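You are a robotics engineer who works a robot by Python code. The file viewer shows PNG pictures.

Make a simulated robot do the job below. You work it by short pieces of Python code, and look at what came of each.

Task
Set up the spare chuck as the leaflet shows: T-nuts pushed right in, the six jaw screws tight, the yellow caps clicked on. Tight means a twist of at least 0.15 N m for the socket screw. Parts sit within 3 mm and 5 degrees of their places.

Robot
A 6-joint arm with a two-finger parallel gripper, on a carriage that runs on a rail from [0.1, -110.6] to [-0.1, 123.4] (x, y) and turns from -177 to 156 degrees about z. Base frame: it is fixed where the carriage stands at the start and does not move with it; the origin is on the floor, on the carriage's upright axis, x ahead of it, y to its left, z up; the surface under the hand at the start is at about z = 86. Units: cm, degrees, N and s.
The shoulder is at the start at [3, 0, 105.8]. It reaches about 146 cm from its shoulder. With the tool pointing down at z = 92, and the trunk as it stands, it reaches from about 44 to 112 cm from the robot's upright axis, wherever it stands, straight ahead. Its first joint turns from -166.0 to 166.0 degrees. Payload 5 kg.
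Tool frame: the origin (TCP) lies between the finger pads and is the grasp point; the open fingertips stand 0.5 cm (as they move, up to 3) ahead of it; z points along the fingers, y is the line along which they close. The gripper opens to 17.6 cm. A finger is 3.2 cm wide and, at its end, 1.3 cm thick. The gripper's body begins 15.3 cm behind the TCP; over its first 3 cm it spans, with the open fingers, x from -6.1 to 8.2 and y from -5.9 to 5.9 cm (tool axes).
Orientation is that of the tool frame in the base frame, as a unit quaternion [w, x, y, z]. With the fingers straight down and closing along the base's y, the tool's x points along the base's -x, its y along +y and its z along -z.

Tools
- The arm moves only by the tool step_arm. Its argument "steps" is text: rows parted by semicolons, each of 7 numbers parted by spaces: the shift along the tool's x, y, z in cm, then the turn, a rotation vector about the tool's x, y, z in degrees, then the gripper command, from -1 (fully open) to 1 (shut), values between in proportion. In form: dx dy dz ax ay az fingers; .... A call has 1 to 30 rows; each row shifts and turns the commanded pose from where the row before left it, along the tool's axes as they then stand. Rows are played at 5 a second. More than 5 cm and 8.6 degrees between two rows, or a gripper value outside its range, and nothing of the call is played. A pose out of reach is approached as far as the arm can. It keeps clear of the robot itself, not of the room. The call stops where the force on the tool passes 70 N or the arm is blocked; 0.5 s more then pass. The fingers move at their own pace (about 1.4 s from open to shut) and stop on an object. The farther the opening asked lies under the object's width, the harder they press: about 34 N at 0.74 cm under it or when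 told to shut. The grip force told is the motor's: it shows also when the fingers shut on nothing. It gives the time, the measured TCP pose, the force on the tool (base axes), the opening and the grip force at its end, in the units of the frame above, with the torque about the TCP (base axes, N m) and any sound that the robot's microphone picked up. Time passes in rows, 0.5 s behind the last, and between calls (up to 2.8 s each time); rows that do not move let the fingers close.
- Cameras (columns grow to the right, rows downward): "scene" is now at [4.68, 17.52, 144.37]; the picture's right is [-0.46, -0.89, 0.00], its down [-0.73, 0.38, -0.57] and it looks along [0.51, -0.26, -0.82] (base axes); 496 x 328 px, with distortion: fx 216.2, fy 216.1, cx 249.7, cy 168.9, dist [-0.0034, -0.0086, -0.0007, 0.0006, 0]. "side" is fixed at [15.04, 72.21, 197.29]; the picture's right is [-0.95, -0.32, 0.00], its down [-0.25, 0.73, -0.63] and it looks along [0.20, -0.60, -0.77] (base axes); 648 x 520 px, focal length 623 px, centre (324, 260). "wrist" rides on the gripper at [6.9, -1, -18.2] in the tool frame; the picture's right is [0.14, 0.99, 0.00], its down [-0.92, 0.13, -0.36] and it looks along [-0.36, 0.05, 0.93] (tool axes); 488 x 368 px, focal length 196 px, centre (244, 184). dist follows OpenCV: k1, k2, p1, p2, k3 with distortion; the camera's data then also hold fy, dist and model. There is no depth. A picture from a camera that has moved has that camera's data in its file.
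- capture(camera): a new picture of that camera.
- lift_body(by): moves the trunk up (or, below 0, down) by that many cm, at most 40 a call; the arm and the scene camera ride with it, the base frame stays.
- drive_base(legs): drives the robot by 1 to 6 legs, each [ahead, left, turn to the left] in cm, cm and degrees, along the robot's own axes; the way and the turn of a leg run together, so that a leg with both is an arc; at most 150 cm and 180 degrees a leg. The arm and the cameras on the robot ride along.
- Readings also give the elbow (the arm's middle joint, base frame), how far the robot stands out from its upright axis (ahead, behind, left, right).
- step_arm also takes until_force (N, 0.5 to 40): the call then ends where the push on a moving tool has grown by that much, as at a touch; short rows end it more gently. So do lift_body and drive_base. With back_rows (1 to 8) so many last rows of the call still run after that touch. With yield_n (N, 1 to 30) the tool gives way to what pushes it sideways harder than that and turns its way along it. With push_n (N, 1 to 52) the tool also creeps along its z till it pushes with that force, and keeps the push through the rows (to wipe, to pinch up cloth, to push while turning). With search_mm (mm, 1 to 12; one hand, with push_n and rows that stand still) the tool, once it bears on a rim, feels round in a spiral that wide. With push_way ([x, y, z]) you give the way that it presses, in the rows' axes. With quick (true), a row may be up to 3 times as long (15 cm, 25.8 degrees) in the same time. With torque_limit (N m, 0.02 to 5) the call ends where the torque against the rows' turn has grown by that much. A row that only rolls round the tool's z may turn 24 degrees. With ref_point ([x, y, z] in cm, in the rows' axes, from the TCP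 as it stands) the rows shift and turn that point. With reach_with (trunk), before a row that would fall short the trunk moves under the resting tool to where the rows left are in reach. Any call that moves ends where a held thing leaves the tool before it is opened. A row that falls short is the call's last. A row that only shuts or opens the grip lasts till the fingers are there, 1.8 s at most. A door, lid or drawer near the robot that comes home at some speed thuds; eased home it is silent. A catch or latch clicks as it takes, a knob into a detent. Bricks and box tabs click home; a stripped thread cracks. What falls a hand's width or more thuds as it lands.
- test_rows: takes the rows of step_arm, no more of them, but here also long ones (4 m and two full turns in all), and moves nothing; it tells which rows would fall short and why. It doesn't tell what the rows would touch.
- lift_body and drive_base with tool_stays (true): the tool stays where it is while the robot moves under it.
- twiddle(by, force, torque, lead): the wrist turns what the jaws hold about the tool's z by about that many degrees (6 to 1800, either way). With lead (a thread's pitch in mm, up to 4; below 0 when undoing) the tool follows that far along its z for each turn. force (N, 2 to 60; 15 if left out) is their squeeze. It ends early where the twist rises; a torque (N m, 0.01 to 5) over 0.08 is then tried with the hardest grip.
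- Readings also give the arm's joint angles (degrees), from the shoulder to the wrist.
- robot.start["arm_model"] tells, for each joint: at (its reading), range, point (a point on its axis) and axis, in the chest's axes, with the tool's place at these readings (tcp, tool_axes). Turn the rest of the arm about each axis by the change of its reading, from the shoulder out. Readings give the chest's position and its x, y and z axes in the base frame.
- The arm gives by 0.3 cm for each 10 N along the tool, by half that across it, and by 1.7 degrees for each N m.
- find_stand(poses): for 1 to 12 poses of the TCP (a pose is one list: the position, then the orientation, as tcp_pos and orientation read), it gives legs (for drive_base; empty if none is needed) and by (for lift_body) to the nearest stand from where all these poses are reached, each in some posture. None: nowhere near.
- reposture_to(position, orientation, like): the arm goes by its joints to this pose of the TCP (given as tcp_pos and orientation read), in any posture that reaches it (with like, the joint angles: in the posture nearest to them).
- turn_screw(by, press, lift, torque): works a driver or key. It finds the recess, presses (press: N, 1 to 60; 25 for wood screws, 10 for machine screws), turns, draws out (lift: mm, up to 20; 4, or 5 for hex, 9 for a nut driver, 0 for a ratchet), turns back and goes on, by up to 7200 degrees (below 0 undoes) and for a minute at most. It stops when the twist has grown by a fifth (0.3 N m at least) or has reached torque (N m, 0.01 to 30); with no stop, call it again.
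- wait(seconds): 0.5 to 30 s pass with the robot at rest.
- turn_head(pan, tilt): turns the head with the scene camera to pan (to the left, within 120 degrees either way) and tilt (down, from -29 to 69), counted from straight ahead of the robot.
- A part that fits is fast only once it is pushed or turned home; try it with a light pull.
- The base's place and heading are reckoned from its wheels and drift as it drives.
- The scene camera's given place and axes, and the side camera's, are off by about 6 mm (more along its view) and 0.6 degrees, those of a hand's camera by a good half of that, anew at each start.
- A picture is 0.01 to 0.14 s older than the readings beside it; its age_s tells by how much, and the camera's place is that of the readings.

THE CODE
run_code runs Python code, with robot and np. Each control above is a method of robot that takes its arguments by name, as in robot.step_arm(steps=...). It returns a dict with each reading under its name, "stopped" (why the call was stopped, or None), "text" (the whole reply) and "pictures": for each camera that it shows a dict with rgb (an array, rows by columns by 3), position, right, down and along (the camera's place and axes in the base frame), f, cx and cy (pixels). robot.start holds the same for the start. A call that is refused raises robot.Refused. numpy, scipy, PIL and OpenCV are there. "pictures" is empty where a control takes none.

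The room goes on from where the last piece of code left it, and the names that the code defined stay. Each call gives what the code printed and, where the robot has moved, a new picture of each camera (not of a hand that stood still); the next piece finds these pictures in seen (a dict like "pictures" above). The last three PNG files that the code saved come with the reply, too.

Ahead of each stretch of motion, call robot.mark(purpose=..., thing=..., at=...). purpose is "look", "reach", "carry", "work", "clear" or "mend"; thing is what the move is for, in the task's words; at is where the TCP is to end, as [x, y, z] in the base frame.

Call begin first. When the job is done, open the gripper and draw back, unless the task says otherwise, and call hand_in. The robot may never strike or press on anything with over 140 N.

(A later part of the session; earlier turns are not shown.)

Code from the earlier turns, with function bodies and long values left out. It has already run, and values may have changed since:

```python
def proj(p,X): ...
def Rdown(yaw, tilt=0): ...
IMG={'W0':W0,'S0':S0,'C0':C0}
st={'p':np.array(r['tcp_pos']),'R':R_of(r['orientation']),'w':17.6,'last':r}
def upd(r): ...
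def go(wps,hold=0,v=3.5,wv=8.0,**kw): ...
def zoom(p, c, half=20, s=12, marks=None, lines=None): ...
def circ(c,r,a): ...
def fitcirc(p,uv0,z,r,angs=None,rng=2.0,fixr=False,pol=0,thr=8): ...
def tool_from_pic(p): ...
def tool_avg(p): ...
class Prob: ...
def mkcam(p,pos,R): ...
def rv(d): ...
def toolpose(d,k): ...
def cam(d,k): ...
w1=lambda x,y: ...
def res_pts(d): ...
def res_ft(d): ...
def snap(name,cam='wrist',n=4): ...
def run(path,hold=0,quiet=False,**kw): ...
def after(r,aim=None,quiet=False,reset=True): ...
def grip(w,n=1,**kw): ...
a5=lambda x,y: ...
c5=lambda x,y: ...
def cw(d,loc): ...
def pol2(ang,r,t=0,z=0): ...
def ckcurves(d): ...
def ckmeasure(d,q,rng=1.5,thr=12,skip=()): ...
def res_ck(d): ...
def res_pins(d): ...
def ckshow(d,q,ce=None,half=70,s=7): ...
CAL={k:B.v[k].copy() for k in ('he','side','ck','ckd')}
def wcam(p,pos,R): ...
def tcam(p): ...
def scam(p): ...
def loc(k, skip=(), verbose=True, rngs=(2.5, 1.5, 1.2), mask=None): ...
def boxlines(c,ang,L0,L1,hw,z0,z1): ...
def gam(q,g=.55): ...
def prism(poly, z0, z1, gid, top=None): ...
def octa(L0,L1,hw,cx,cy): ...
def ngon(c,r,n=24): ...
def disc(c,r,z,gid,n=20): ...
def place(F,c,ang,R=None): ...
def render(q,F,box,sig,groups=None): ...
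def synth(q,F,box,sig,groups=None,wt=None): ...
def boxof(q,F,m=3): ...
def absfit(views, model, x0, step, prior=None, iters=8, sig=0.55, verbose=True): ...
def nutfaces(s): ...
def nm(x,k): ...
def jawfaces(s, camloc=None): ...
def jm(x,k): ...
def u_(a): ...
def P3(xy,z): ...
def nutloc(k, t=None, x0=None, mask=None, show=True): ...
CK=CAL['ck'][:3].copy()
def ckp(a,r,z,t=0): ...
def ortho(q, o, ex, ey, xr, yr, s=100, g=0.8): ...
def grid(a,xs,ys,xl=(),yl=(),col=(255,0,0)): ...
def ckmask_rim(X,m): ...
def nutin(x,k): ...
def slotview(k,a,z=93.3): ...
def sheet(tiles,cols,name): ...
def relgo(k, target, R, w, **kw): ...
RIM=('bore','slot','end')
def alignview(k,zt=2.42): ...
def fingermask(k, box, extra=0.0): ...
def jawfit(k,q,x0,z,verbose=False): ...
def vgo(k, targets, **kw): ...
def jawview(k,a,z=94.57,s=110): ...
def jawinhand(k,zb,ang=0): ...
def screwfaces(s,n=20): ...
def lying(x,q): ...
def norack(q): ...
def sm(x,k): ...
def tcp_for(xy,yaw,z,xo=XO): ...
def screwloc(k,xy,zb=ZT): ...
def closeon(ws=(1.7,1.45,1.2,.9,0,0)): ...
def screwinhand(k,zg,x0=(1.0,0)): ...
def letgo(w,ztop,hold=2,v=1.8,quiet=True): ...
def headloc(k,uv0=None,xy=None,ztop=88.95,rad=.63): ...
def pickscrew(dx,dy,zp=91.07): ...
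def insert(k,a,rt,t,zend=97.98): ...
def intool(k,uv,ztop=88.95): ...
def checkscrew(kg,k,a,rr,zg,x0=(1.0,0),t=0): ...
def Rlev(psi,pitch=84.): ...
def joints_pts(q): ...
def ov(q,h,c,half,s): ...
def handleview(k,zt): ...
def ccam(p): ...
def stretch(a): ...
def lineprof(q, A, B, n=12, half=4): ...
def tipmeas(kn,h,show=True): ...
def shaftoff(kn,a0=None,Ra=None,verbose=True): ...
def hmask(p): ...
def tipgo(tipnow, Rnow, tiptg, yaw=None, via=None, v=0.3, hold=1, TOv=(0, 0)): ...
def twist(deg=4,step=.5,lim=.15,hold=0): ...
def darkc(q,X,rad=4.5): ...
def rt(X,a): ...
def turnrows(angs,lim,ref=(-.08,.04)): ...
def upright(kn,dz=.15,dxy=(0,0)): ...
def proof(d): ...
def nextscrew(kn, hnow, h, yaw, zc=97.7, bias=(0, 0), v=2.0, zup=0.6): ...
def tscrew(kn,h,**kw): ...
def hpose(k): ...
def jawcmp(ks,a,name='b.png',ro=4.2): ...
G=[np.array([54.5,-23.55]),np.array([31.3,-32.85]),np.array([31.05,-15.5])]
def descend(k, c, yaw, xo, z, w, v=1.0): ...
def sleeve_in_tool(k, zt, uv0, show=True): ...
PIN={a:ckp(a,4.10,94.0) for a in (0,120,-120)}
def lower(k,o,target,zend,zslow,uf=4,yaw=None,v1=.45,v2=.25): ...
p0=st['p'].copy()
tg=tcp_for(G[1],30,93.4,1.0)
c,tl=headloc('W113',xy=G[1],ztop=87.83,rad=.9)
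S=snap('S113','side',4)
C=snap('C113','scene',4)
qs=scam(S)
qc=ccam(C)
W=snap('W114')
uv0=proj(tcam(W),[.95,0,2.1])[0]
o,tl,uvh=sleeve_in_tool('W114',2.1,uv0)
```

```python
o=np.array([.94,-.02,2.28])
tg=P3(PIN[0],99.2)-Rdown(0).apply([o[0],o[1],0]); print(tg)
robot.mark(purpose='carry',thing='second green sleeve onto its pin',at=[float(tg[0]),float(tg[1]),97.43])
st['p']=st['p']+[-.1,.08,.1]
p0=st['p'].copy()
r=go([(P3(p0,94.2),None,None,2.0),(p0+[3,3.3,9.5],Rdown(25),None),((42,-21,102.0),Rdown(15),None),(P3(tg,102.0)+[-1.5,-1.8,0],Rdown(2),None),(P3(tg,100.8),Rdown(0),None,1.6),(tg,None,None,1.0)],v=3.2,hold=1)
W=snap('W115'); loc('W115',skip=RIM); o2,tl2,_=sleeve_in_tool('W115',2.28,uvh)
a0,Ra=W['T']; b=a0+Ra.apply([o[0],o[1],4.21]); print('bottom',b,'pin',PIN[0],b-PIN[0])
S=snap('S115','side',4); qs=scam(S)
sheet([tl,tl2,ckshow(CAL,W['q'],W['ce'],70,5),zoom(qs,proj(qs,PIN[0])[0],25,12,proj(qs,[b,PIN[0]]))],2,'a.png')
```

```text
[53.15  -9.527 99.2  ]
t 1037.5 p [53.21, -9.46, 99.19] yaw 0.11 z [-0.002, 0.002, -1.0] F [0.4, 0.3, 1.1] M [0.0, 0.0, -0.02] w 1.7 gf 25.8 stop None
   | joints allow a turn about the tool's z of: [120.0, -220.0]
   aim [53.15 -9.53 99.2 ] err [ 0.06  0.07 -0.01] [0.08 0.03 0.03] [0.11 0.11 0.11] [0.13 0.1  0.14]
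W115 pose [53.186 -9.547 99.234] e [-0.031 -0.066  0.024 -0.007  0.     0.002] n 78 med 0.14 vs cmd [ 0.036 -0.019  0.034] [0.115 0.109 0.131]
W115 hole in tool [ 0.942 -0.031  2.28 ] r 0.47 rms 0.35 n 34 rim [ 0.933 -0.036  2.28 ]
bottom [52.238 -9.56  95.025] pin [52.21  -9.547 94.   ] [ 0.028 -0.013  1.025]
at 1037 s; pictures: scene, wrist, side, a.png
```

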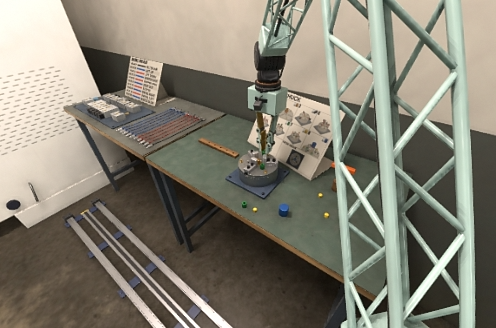

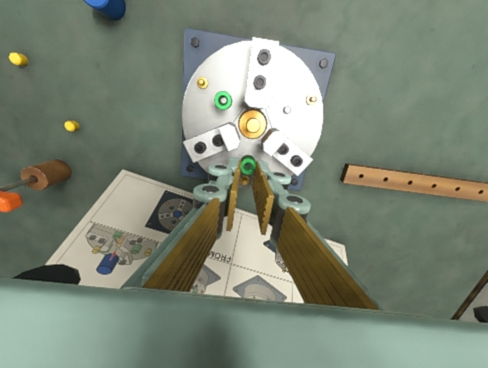

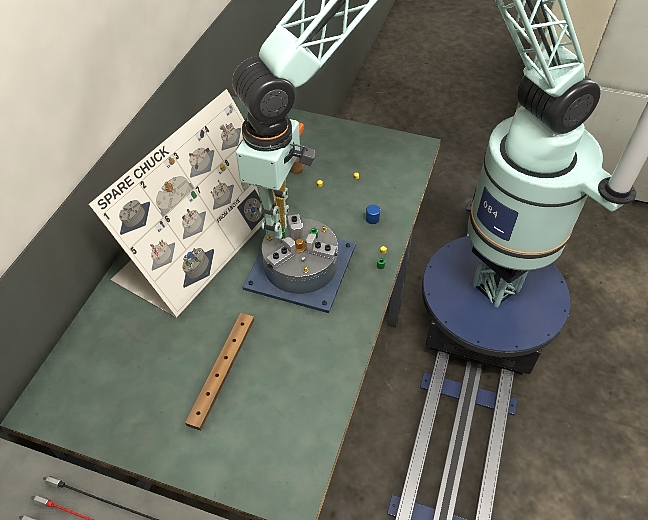

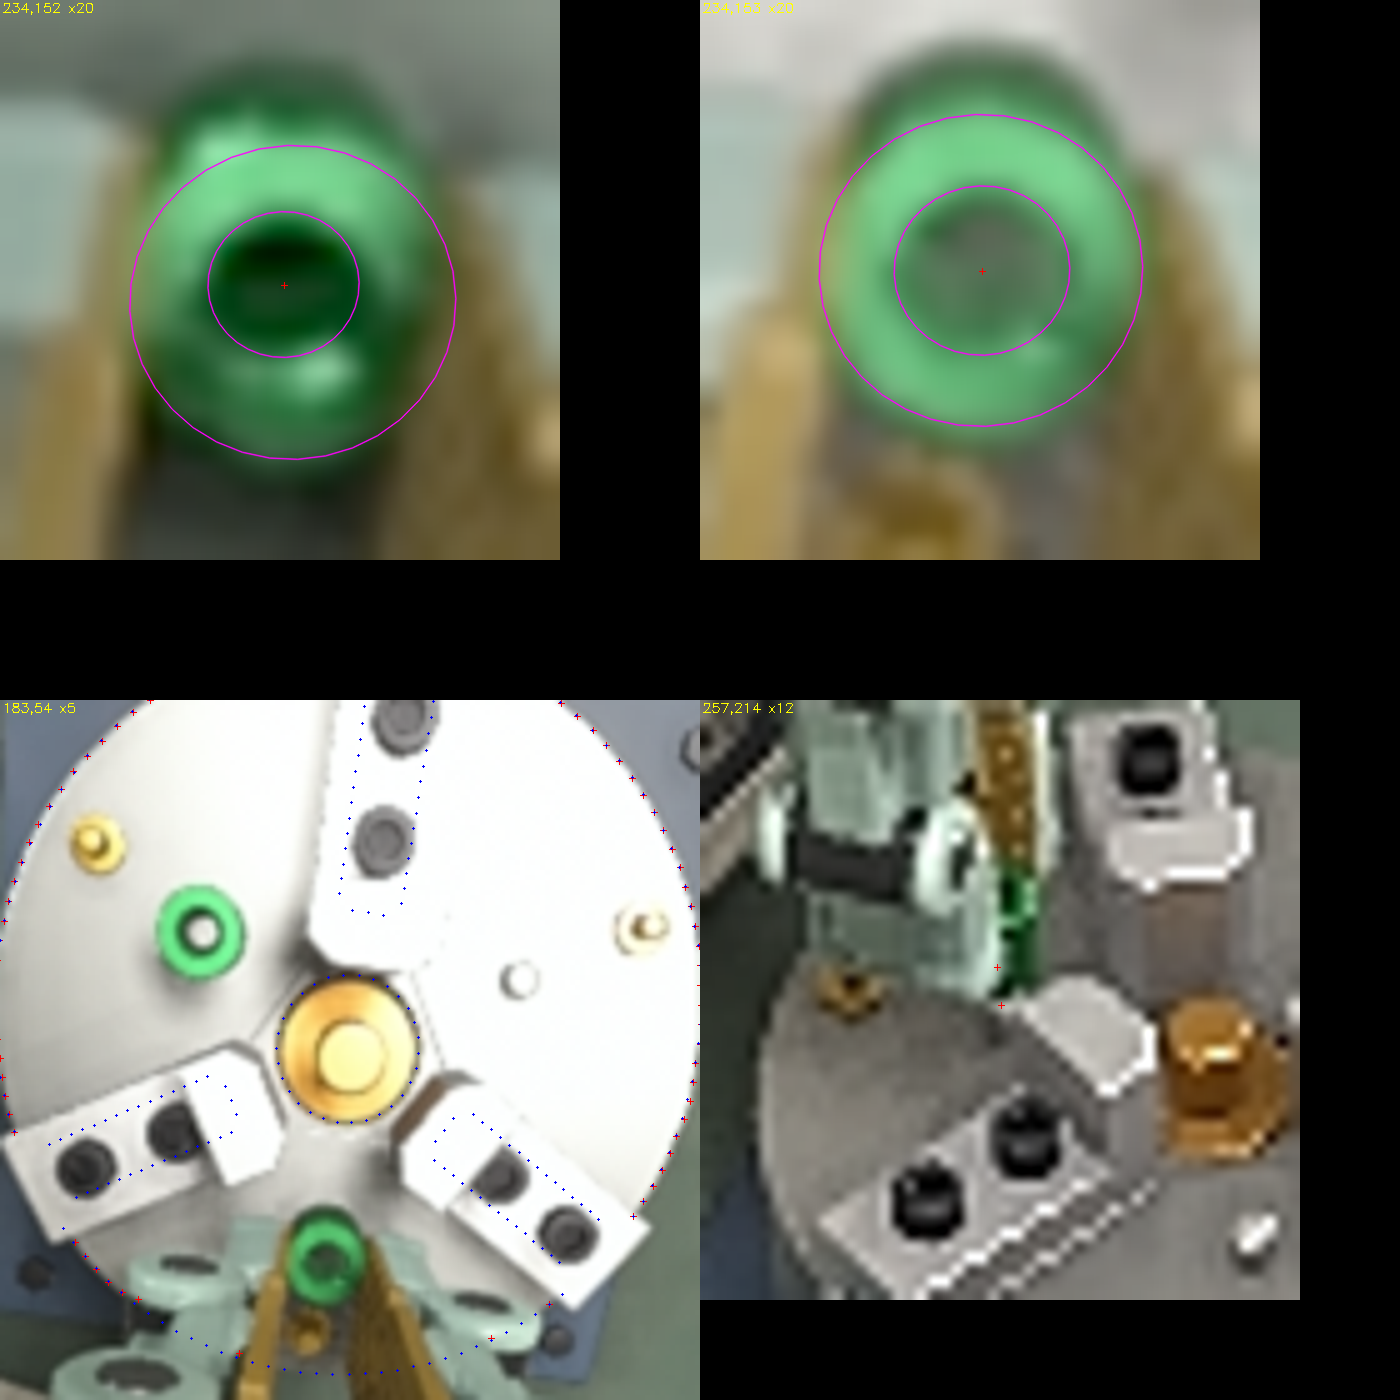

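```python
r=lower('W115',o,PIN[0],97.25,98.45)
```

```text
shift [-0.029  0.014  0.   ]
t 1040.0 p [53.01, -9.45, 97.42] yaw 0.11 z [-0.002, 0.002, -1.0] F [0.5, -0.1, 0.0] M [-0.01, -0.04, -0.02] w 1.7 gf 25.3 stop stopped in row 9: the force on the tool changed by as much as was asked; the commanded pose now lies on the row's line, as far along as the tool got
   | joints allow a turn about the tool's z of: [120.0, -220.0]
   | stopped in row 9: the force on the tool changed by as much as was asked; the commanded pose now lies on the row's line, as far along as the tool got
   aim [53.12 -9.51 97.25] err [-0.11  0.06  0.17] [-0.01  0.    0.19] [0.11 0.11 0.11] [0.06 0.17 0.08]
[]
at 1040 s; pictures: scene, wrist, side
```

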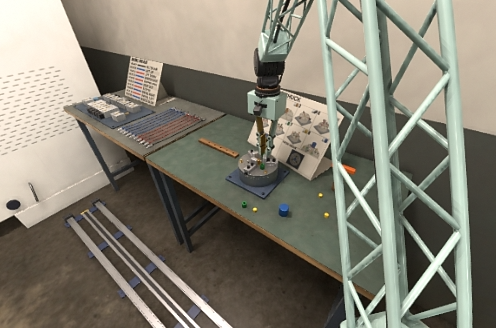

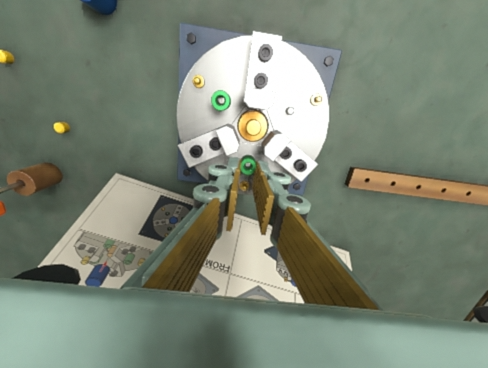

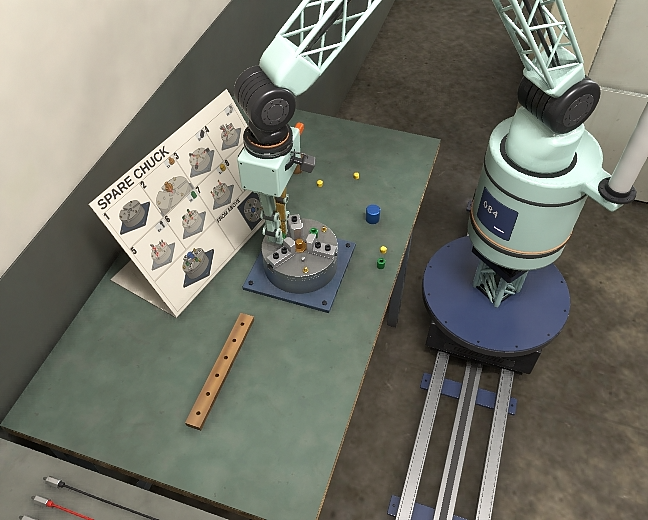

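```python
robot.mark(purpose='clear',thing='second green sleeve',at=[float(st['p'][0]),float(st['p'][1]),101.0])
p0=st['p'].copy()
run([(p0,st['R'],2.2),(p0,st['R'],2.5)],quiet=True)
go([(P3(p0,101.0),None,2.5)],v=1.6,quiet=True)
tg=tcp_for(G[2],-45,93.2,-.95)
robot.mark(purpose='reach',thing='third green sleeve',at=[float(tg[0]),float(tg[1]),89.95])
r=go([((44,-11.7,101.6),Rdown(-18),3.0),((35,-13.8,100.0),Rdown(-36),3.4),(tg+[.7,.2,3.0],Rdown(-45),3.4),(tg,Rdown(-45),3.4,1.6)],v=3.2,hold=1)
W=snap('W116'); c,tl=headloc('W116',xy=G[2],ztop=87.83,rad=.9)
S=snap('S116','side',4); C=snap('C116','scene',4); qs=scam(S); qc=ccam(C)
sheet([tl,zoom(qs,proj(qs,P3(CK,95))[0],40,8,None,[proj(qs,circ(P3(PIN[a],95.15),.87,np.arange(0,361,10.))) for a in (0,-120)]),zoom(gam(W,.8),(248,165),60,5)],3,'a.png')
```

```text
t 1045.1 p [30.46, -14.88, 93.06] yaw -44.92 z [0.0, 0.0, -1.0] F [-0.5, -0.7, 0.0] M [0.02, 0.05, -0.01] w 3.27 gf 0.1 stop None
   | joints allow a turn about the tool's z of: [60.0, -270.0]
   aim [ 30.38 -14.83  93.2 ] err [ 0.08 -0.05 -0.14] [ 0.04 -0.09 -0.12] [0.   0.   0.08] [0.03 0.04 0.15]
W116 head [ 31.008 -15.471  87.83 ] [245.755 173.349] rms 0.38 in tool [-0.811 -0.003  5.241]
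at 1045 s; pictures: scene, wrist, side, a.png
```

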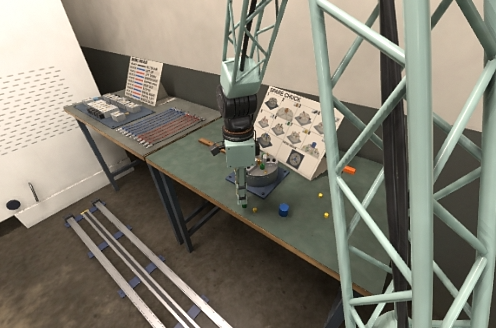

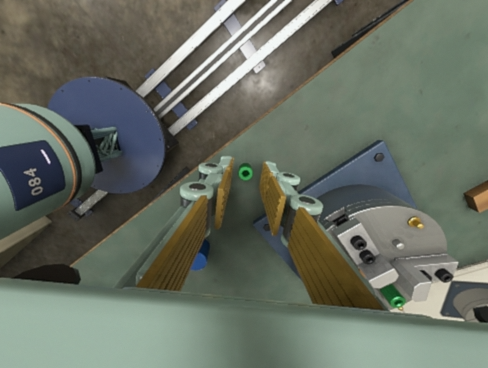

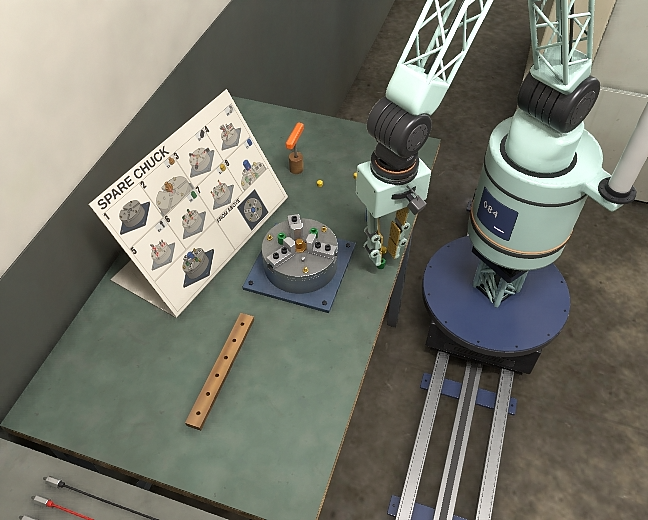

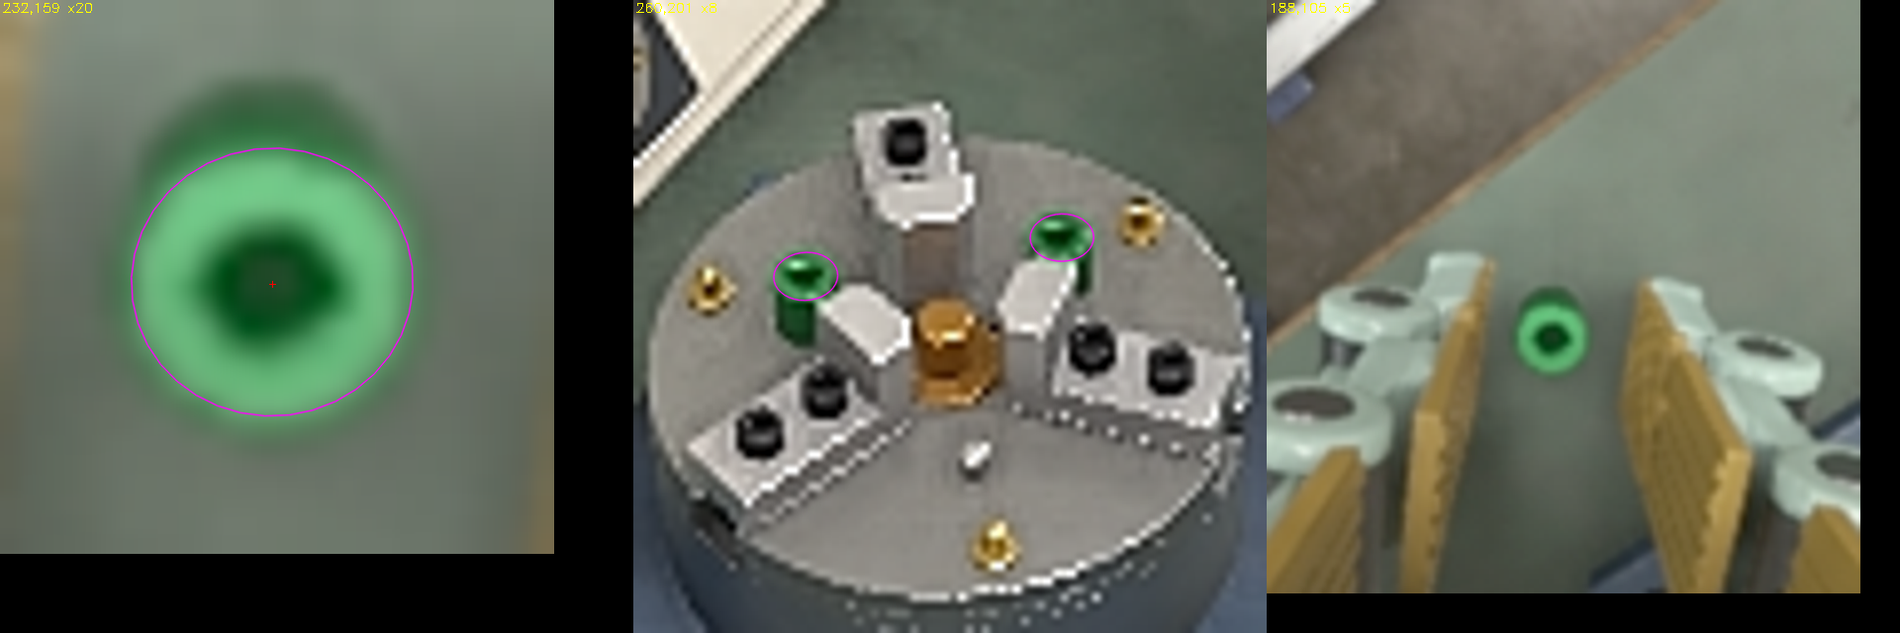

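```python
r=descend('W116',c,-45,-.95,89.95,2.7)
r=closeon((2.2,1.95,1.7,1.4,1.0,0,0))
zt=st['mp'][2]-87.83; print(zt)
W=snap('W117'); uv0=proj(tcam(W),[-.95,0,zt])[0]; o,tl,uvh=sleeve_in_tool('W117',zt,uv0)
sheet([tl,zoom(gam(W,.8),(248,175),35,9)],3,'a.png')
```

```text
t 1046.4 p [30.29, -14.71, 89.93] yaw -44.92 z [-0.001, -0.002, -1.0] F [0.4, 0.4, -0.6] M [-0.04, 0.02, -0.04] w 2.67 gf 0.0 stop None
   | joints allow a turn about the tool's z of: [60.0, -270.0]
   aim [ 30.34 -14.8   89.95] err [-0.05  0.09 -0.02] [-0.03  0.08  0.13] [-0.11  0.04  0.08] [-0.05  0.07  0.11]
t 1048.8 p [30.28, -14.72, 89.95] yaw -44.92 z [0.0, 0.0, -1.0] F [-0.3, -0.2, -0.5] M [0.02, 0.04, 0.03] w 1.75 gf 33.8 stop None
   | mean force: [0.05, 0.03, 0.12]
   | joints allow a turn about the tool's z of: [60.0, -270.0]
   aim [ 30.34 -14.8   89.95] err [-0.06  0.08  0.  ] [-0.03  0.07  0.16] [0.   0.   0.08] [-0.03  0.07  0.1 ]
2.1978869706879465
W117 hole in tool [-1.102 -0.057  2.198] r 0.44 rms 0.17 n 36 rim [-1.106 -0.023  2.198]
at 1049 s; pictures: scene, wrist, side, a.png
```

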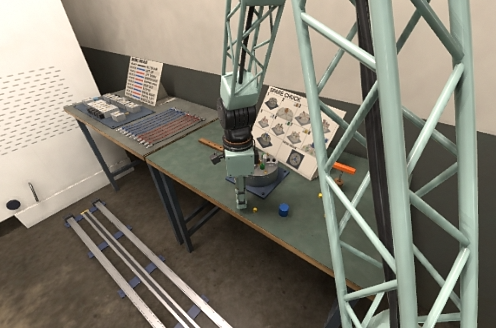

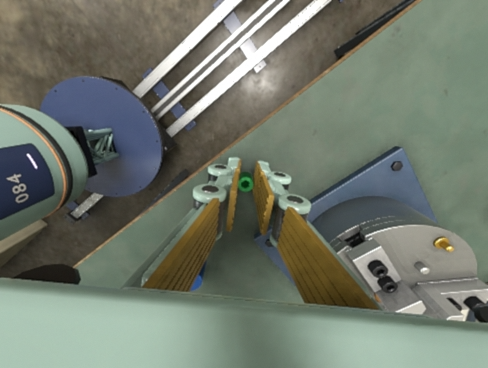

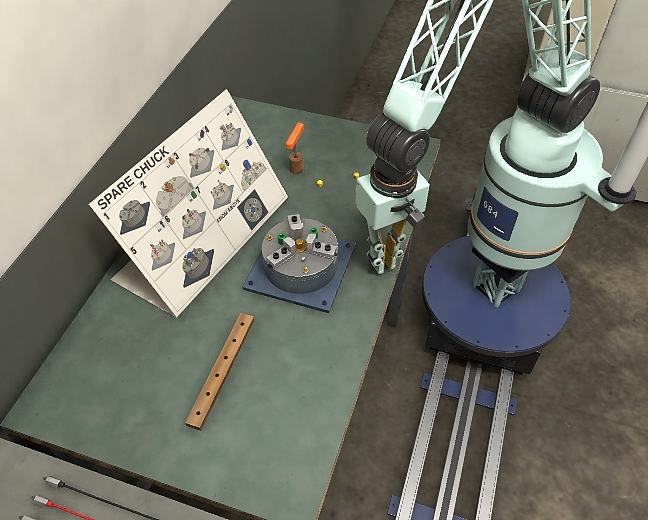

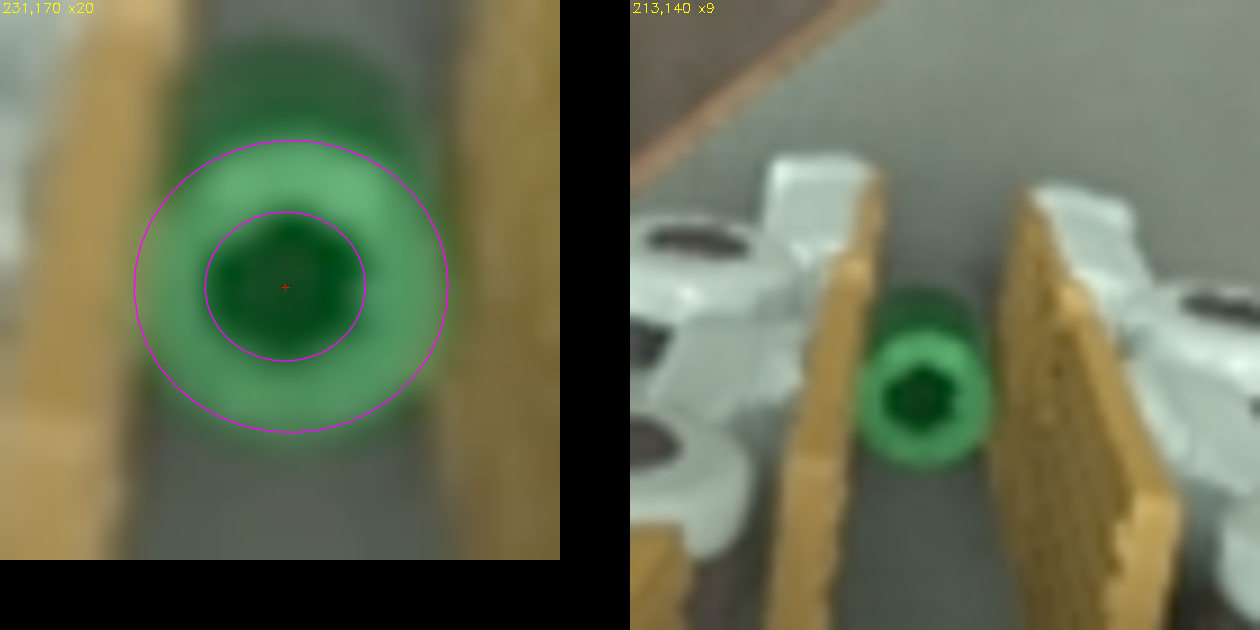

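```python
o=np.array([-1.09,-.04,2.17])
tg=P3(PIN[120],99.1)-Rdown(-60).apply([o[0],o[1],0]); print(tg)
robot.mark(purpose='carry',thing='third green sleeve onto its pin',at=[float(tg[0]),float(tg[1]),97.33])
st['p']=st['p']+[.0,.04,.05]
p0=st['p'].copy()
r=go([(P3(p0,93.0),None,None,2.0),(p0+[3,2.0,9.5],Rdown(-50),None),((40,-8.6,101.3),Rdown(-57),None),(P3(tg,100.5)+[-.3,-.2,0],Rdown(-60),None,2.0),(tg,None,None,1.0)],v=3.2,hold=1)
W=snap('W118'); loc('W118',skip=RIM); o2,tl2,_=sleeve_in_tool('W118',2.17,uvh)
a0,Ra=W['T']; b=a0+Ra.apply([o[0],o[1],4.1]); print('bottom',b,'pin',PIN[120],b-PIN[120])
S=snap('S118','side',4); qs=scam(S)
sheet([tl,tl2,ckshow(CAL,W['q'],W['ce'],70,5),zoom(qs,proj(qs,PIN[120])[0],25,12,proj(qs,[b,PIN[120]]))],2,'a.png')
```

```text
[45.549 -5.032 99.1  ]
t 1051.9 p [45.5, -4.94, 99.15] yaw -59.75 z [0.001, -0.005, -1.0] F [-0.3, -0.1, 0.2] M [0.0, -0.04, 0.03] w 1.75 gf 34.3 stop None
   | joints allow a turn about the tool's z of: [60.0, -280.0]
   aim [45.55 -5.03 99.1 ] err [-0.05  0.09  0.05] [ 0.01 -0.05  0.09] [-0.31 -0.08  0.25] [-0.31 -0.03  0.17]
W118 pose [45.601 -4.984 99.087] e [ 0.07   0.026 -0.084  0.006  0.005  0.002] n 65 med 0.13 vs cmd [ 0.052  0.048 -0.013] [-0.306 -0.053  0.216]
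W118 hole in tool [-1.239 -0.024  2.17 ] r 0.45 rms 0.44 n 36 rim [-1.142 -0.024  2.17 ]
bottom [46.119 -5.968 94.993] pin [46.06  -5.996 94.   ] [0.06  0.028 0.993]
at 1052 s; pictures: scene, wrist, side, a.png
```

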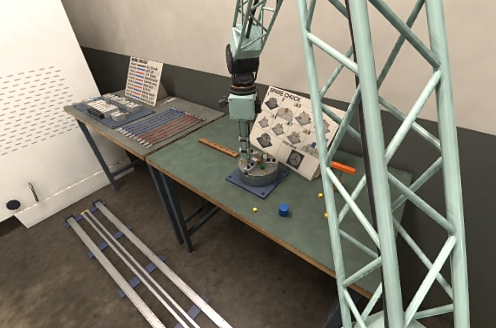

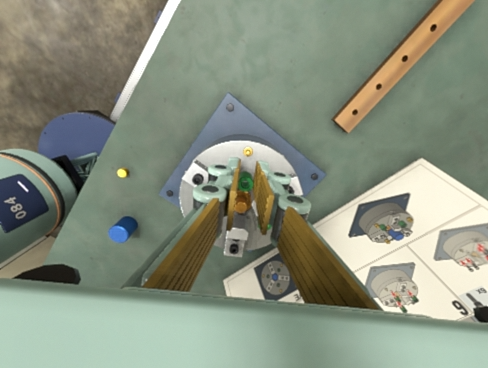

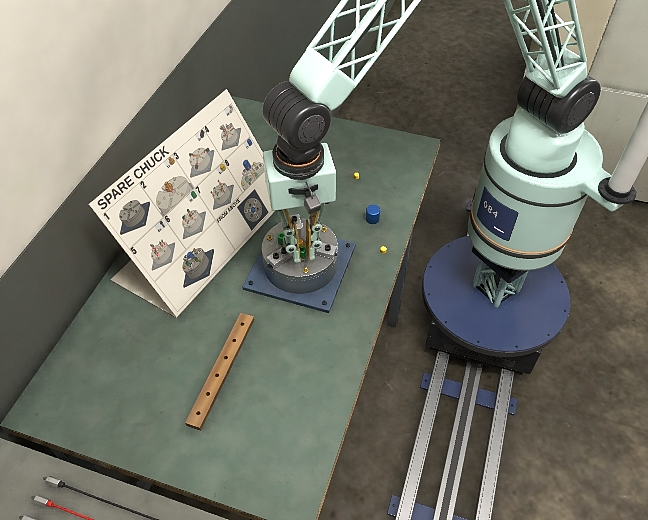

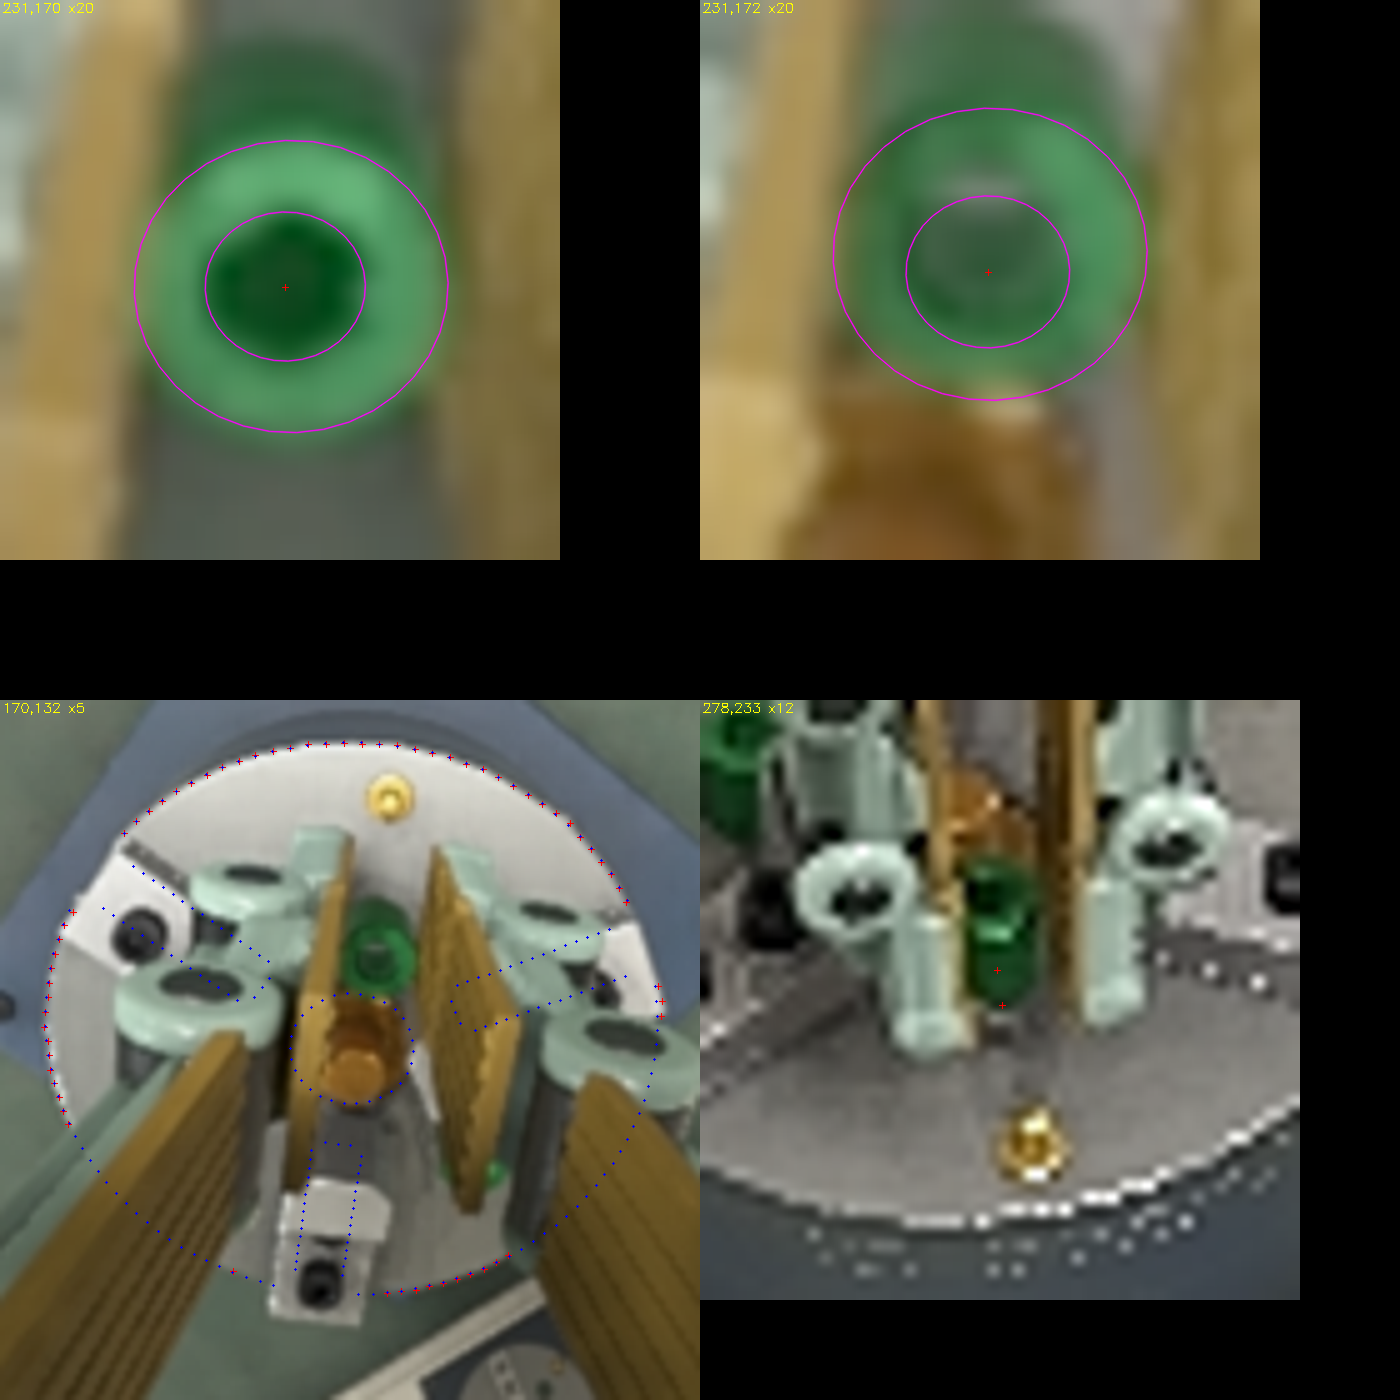

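```python
r=lower('W118',o,PIN[120],97.15,98.35)
```

```text
shift [-0.059 -0.029  0.   ]
t 1054.3 p [45.33, -5.13, 97.38] yaw -59.75 z [0.0, -0.007, -1.0] F [0.5, 0.1, 0.0] M [0.0, 0.0, -0.02] w 1.75 gf 33.3 stop stopped in row 9: the force on the tool changed by as much as was asked; the commanded pose now lies on the row's line, as far along as the tool got
   | joints allow a turn about the tool's z of: [60.0, -280.0]
   | stopped in row 9: the force on the tool changed by as much as was asked; the commanded pose now lies on the row's line, as far along as the tool got
   aim [45.49 -5.06 97.15] err [-0.16 -0.07  0.23] [ 0.13 -0.01  0.33] [-0.41 -0.03  0.25] [-0.29 -0.07  0.16]
[]
at 1054 s; pictures: scene, wrist, side
```

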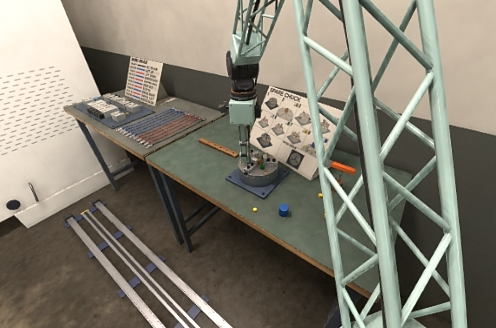

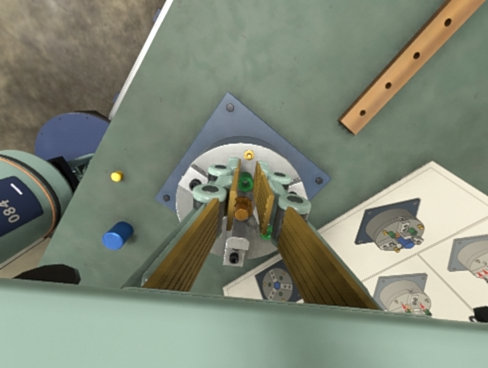

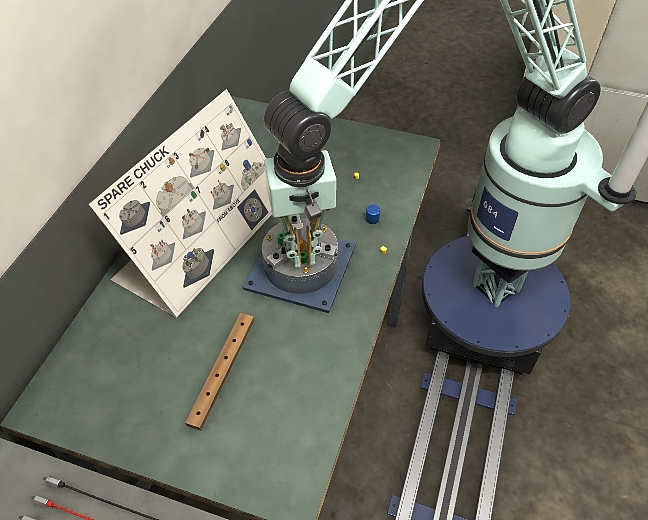

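```python
W=snap('W119'); loc('W119',skip=RIM)
Y=[np.array([52.5,-35.9]),np.array([44.6,-41.5]),np.array([31.7,-20.0])]
t=[]
def getq(k):
    p=IMG[k]
    if 'q' not in p: p['T']=tool_avg(p); p['q']=wcam(p,*p['T'])
    return p['q']
A_=np.arange(0,361,10.)
for k,i in (('W111',0),('W110',0),('W115',0),('W115',1),('W114',1),('W114',2),('W111',2),('W119',2),('W112',0),('W112',2)):
    q=getq(k); c=proj(q,P3(Y[i],86.5))[0]; t.append(zoom(gam(q,.9),c,14,13,None,[proj(q,circ(P3(Y[i],z),.68,A_)) for z in (85.9,87.15)]))
sheet(t,5,'a.png')
t=[]
for k,a in (('W115',120),('W115',-120),('W118',120),('W112',-120),('W111',-120),('W117',120),('W110',0),('W116',120),('W99',0),('W97',0)):
    q=getq(k); c=proj(q,ckp(a,7.0,93.7))[0]; t.append(zoom(gam(q,1.2),c,11,17,[proj(q,ckp(a,7.0,z))[0] for z in (93.215,94.2)],[proj(q,circ(ckp(a,7.0,93.3),.6,A_))]))
sheet(t,5,'b.png')
```

```text
W119 pose [45.519 -5.019 97.319] e [ 0.042  0.084 -0.113  0.008  0.01   0.002] n 66 med 0.12 vs cmd [ 0.029  0.043 -0.113] [-0.343 -0.036  0.211]
at 1054 s; pictures: a.png, b.png
```

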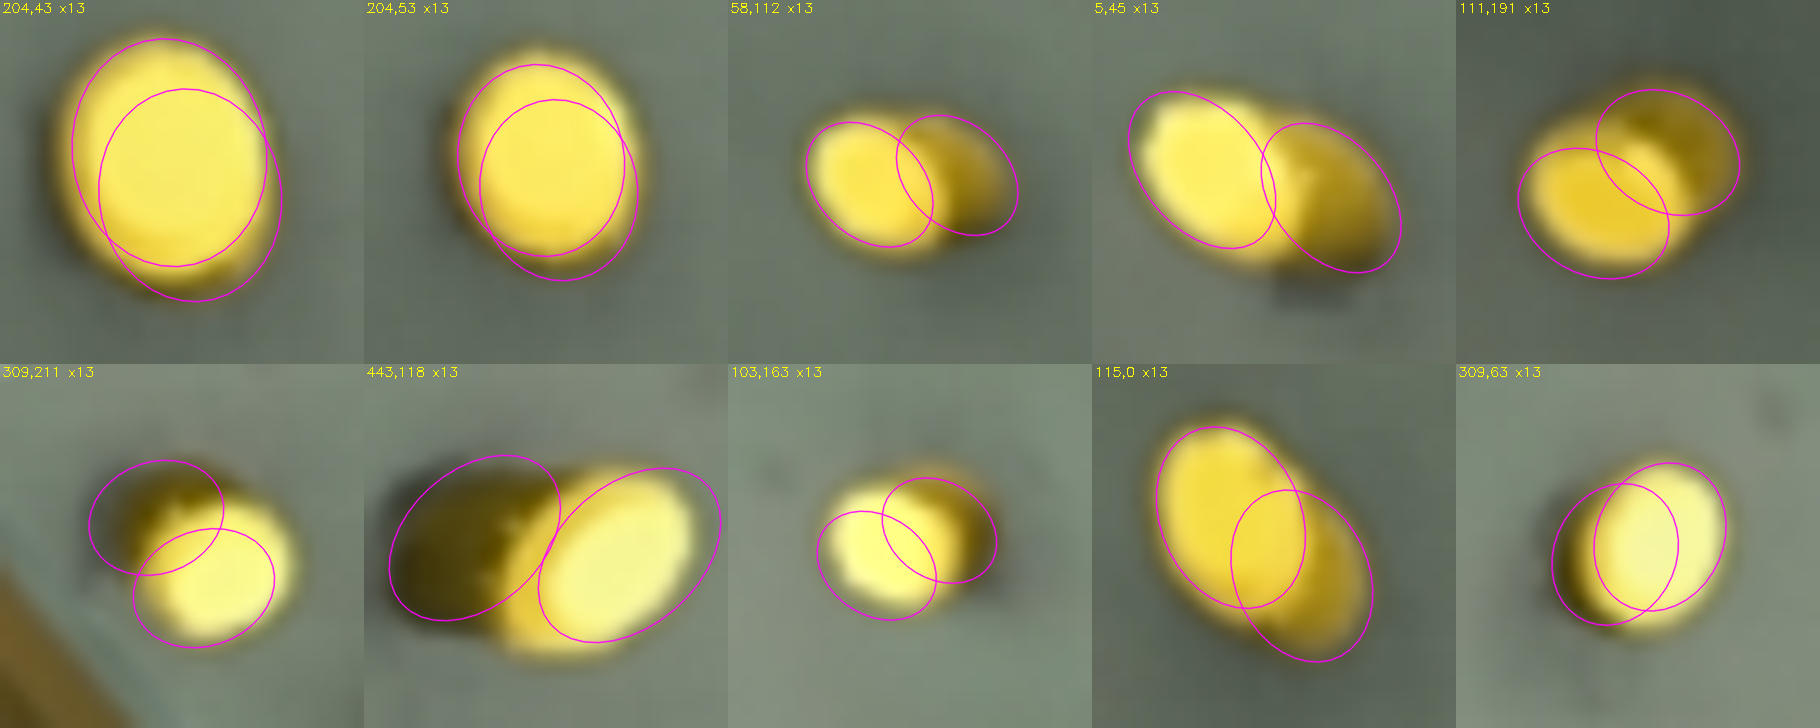

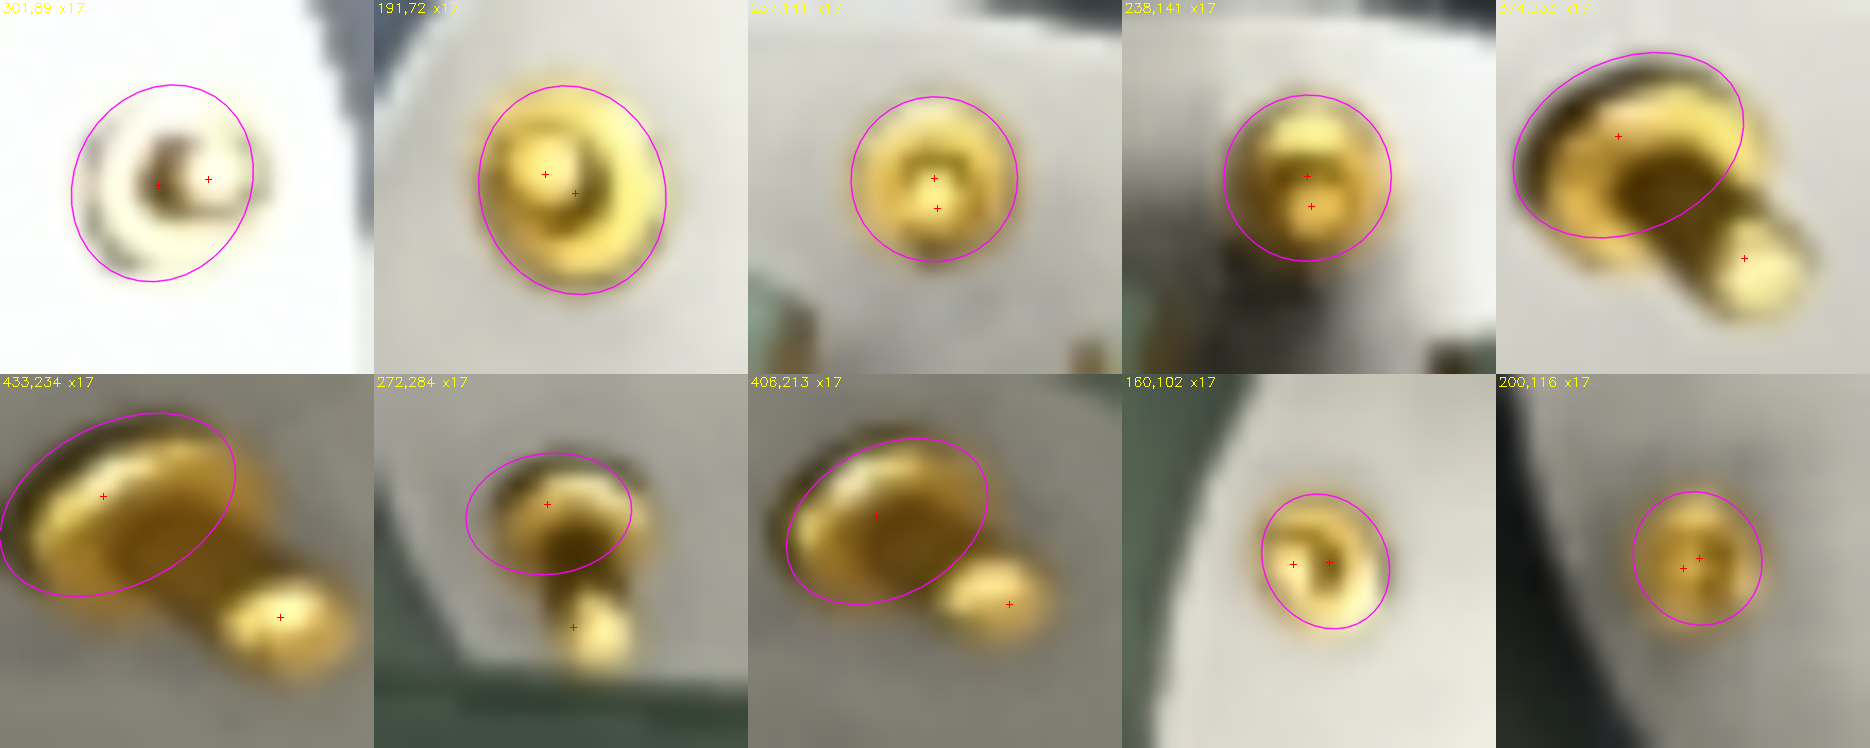

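```python
st['p']=W['T'][0].copy()
robot.mark(purpose='clear',thing='third green sleeve',at=[float(st['p'][0]),float(st['p'][1]),101.0])
p0=st['p'].copy()
run([(p0,st['R'],2.2),(p0,st['R'],2.5)],quiet=True)
go([(P3(p0,100.8),None,2.5)],v=1.6,quiet=True)
tg=tcp_for(Y[2],-60,92.2,0)
robot.mark(purpose='reach',thing='first yellow cap',at=[float(tg[0]),float(tg[1]),89.25])
r=go([((40,-11,101.0),None,2.8),((35,-16.4,99.3),None,3.0),(tg+[.5,.5,3.0],None,3.0),(tg,None,3.0,1.6)],v=3.2,hold=1)
W=snap('W120'); c,tl=headloc('W120',xy=Y[2],ztop=86.85,rad=.68)
S=snap('S120','side',4); C=snap('C120','scene',4); qs=scam(S); qc=ccam(C)
sheet([tl,zoom(qs,proj(qs,P3(CK,95))[0],40,8,None,[proj(qs,circ(P3(PIN[a],95.15),.87,np.arange(0,361,10.))) for a in (0,-120,120)]),zoom(gam(W,.8),(248,165),40,8)],3,'a.png')
```

```text
t 1058.9 p [31.62, -19.92, 92.2] yaw -59.75 z [-0.0, -0.004, -1.0] F [0.4, 0.5, -1.3] M [-0.03, 0.02, 0.0] w 2.93 gf 0.0 stop None
   | joints allow a turn about the tool's z of: [50.0, -290.0]
   aim [ 31.7 -20.   92.2] err [-0.08  0.08  0.  ] [-0.01  0.2   0.11] [-0.26  0.02  0.25] [-0.16  0.11  0.21]
W120 head [ 31.64 -19.84  86.85] [246.793 166.487] rms 0.28 in tool [0.039 0.01  5.403]
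at 1059 s; pictures: scene, wrist, side, a.png
```

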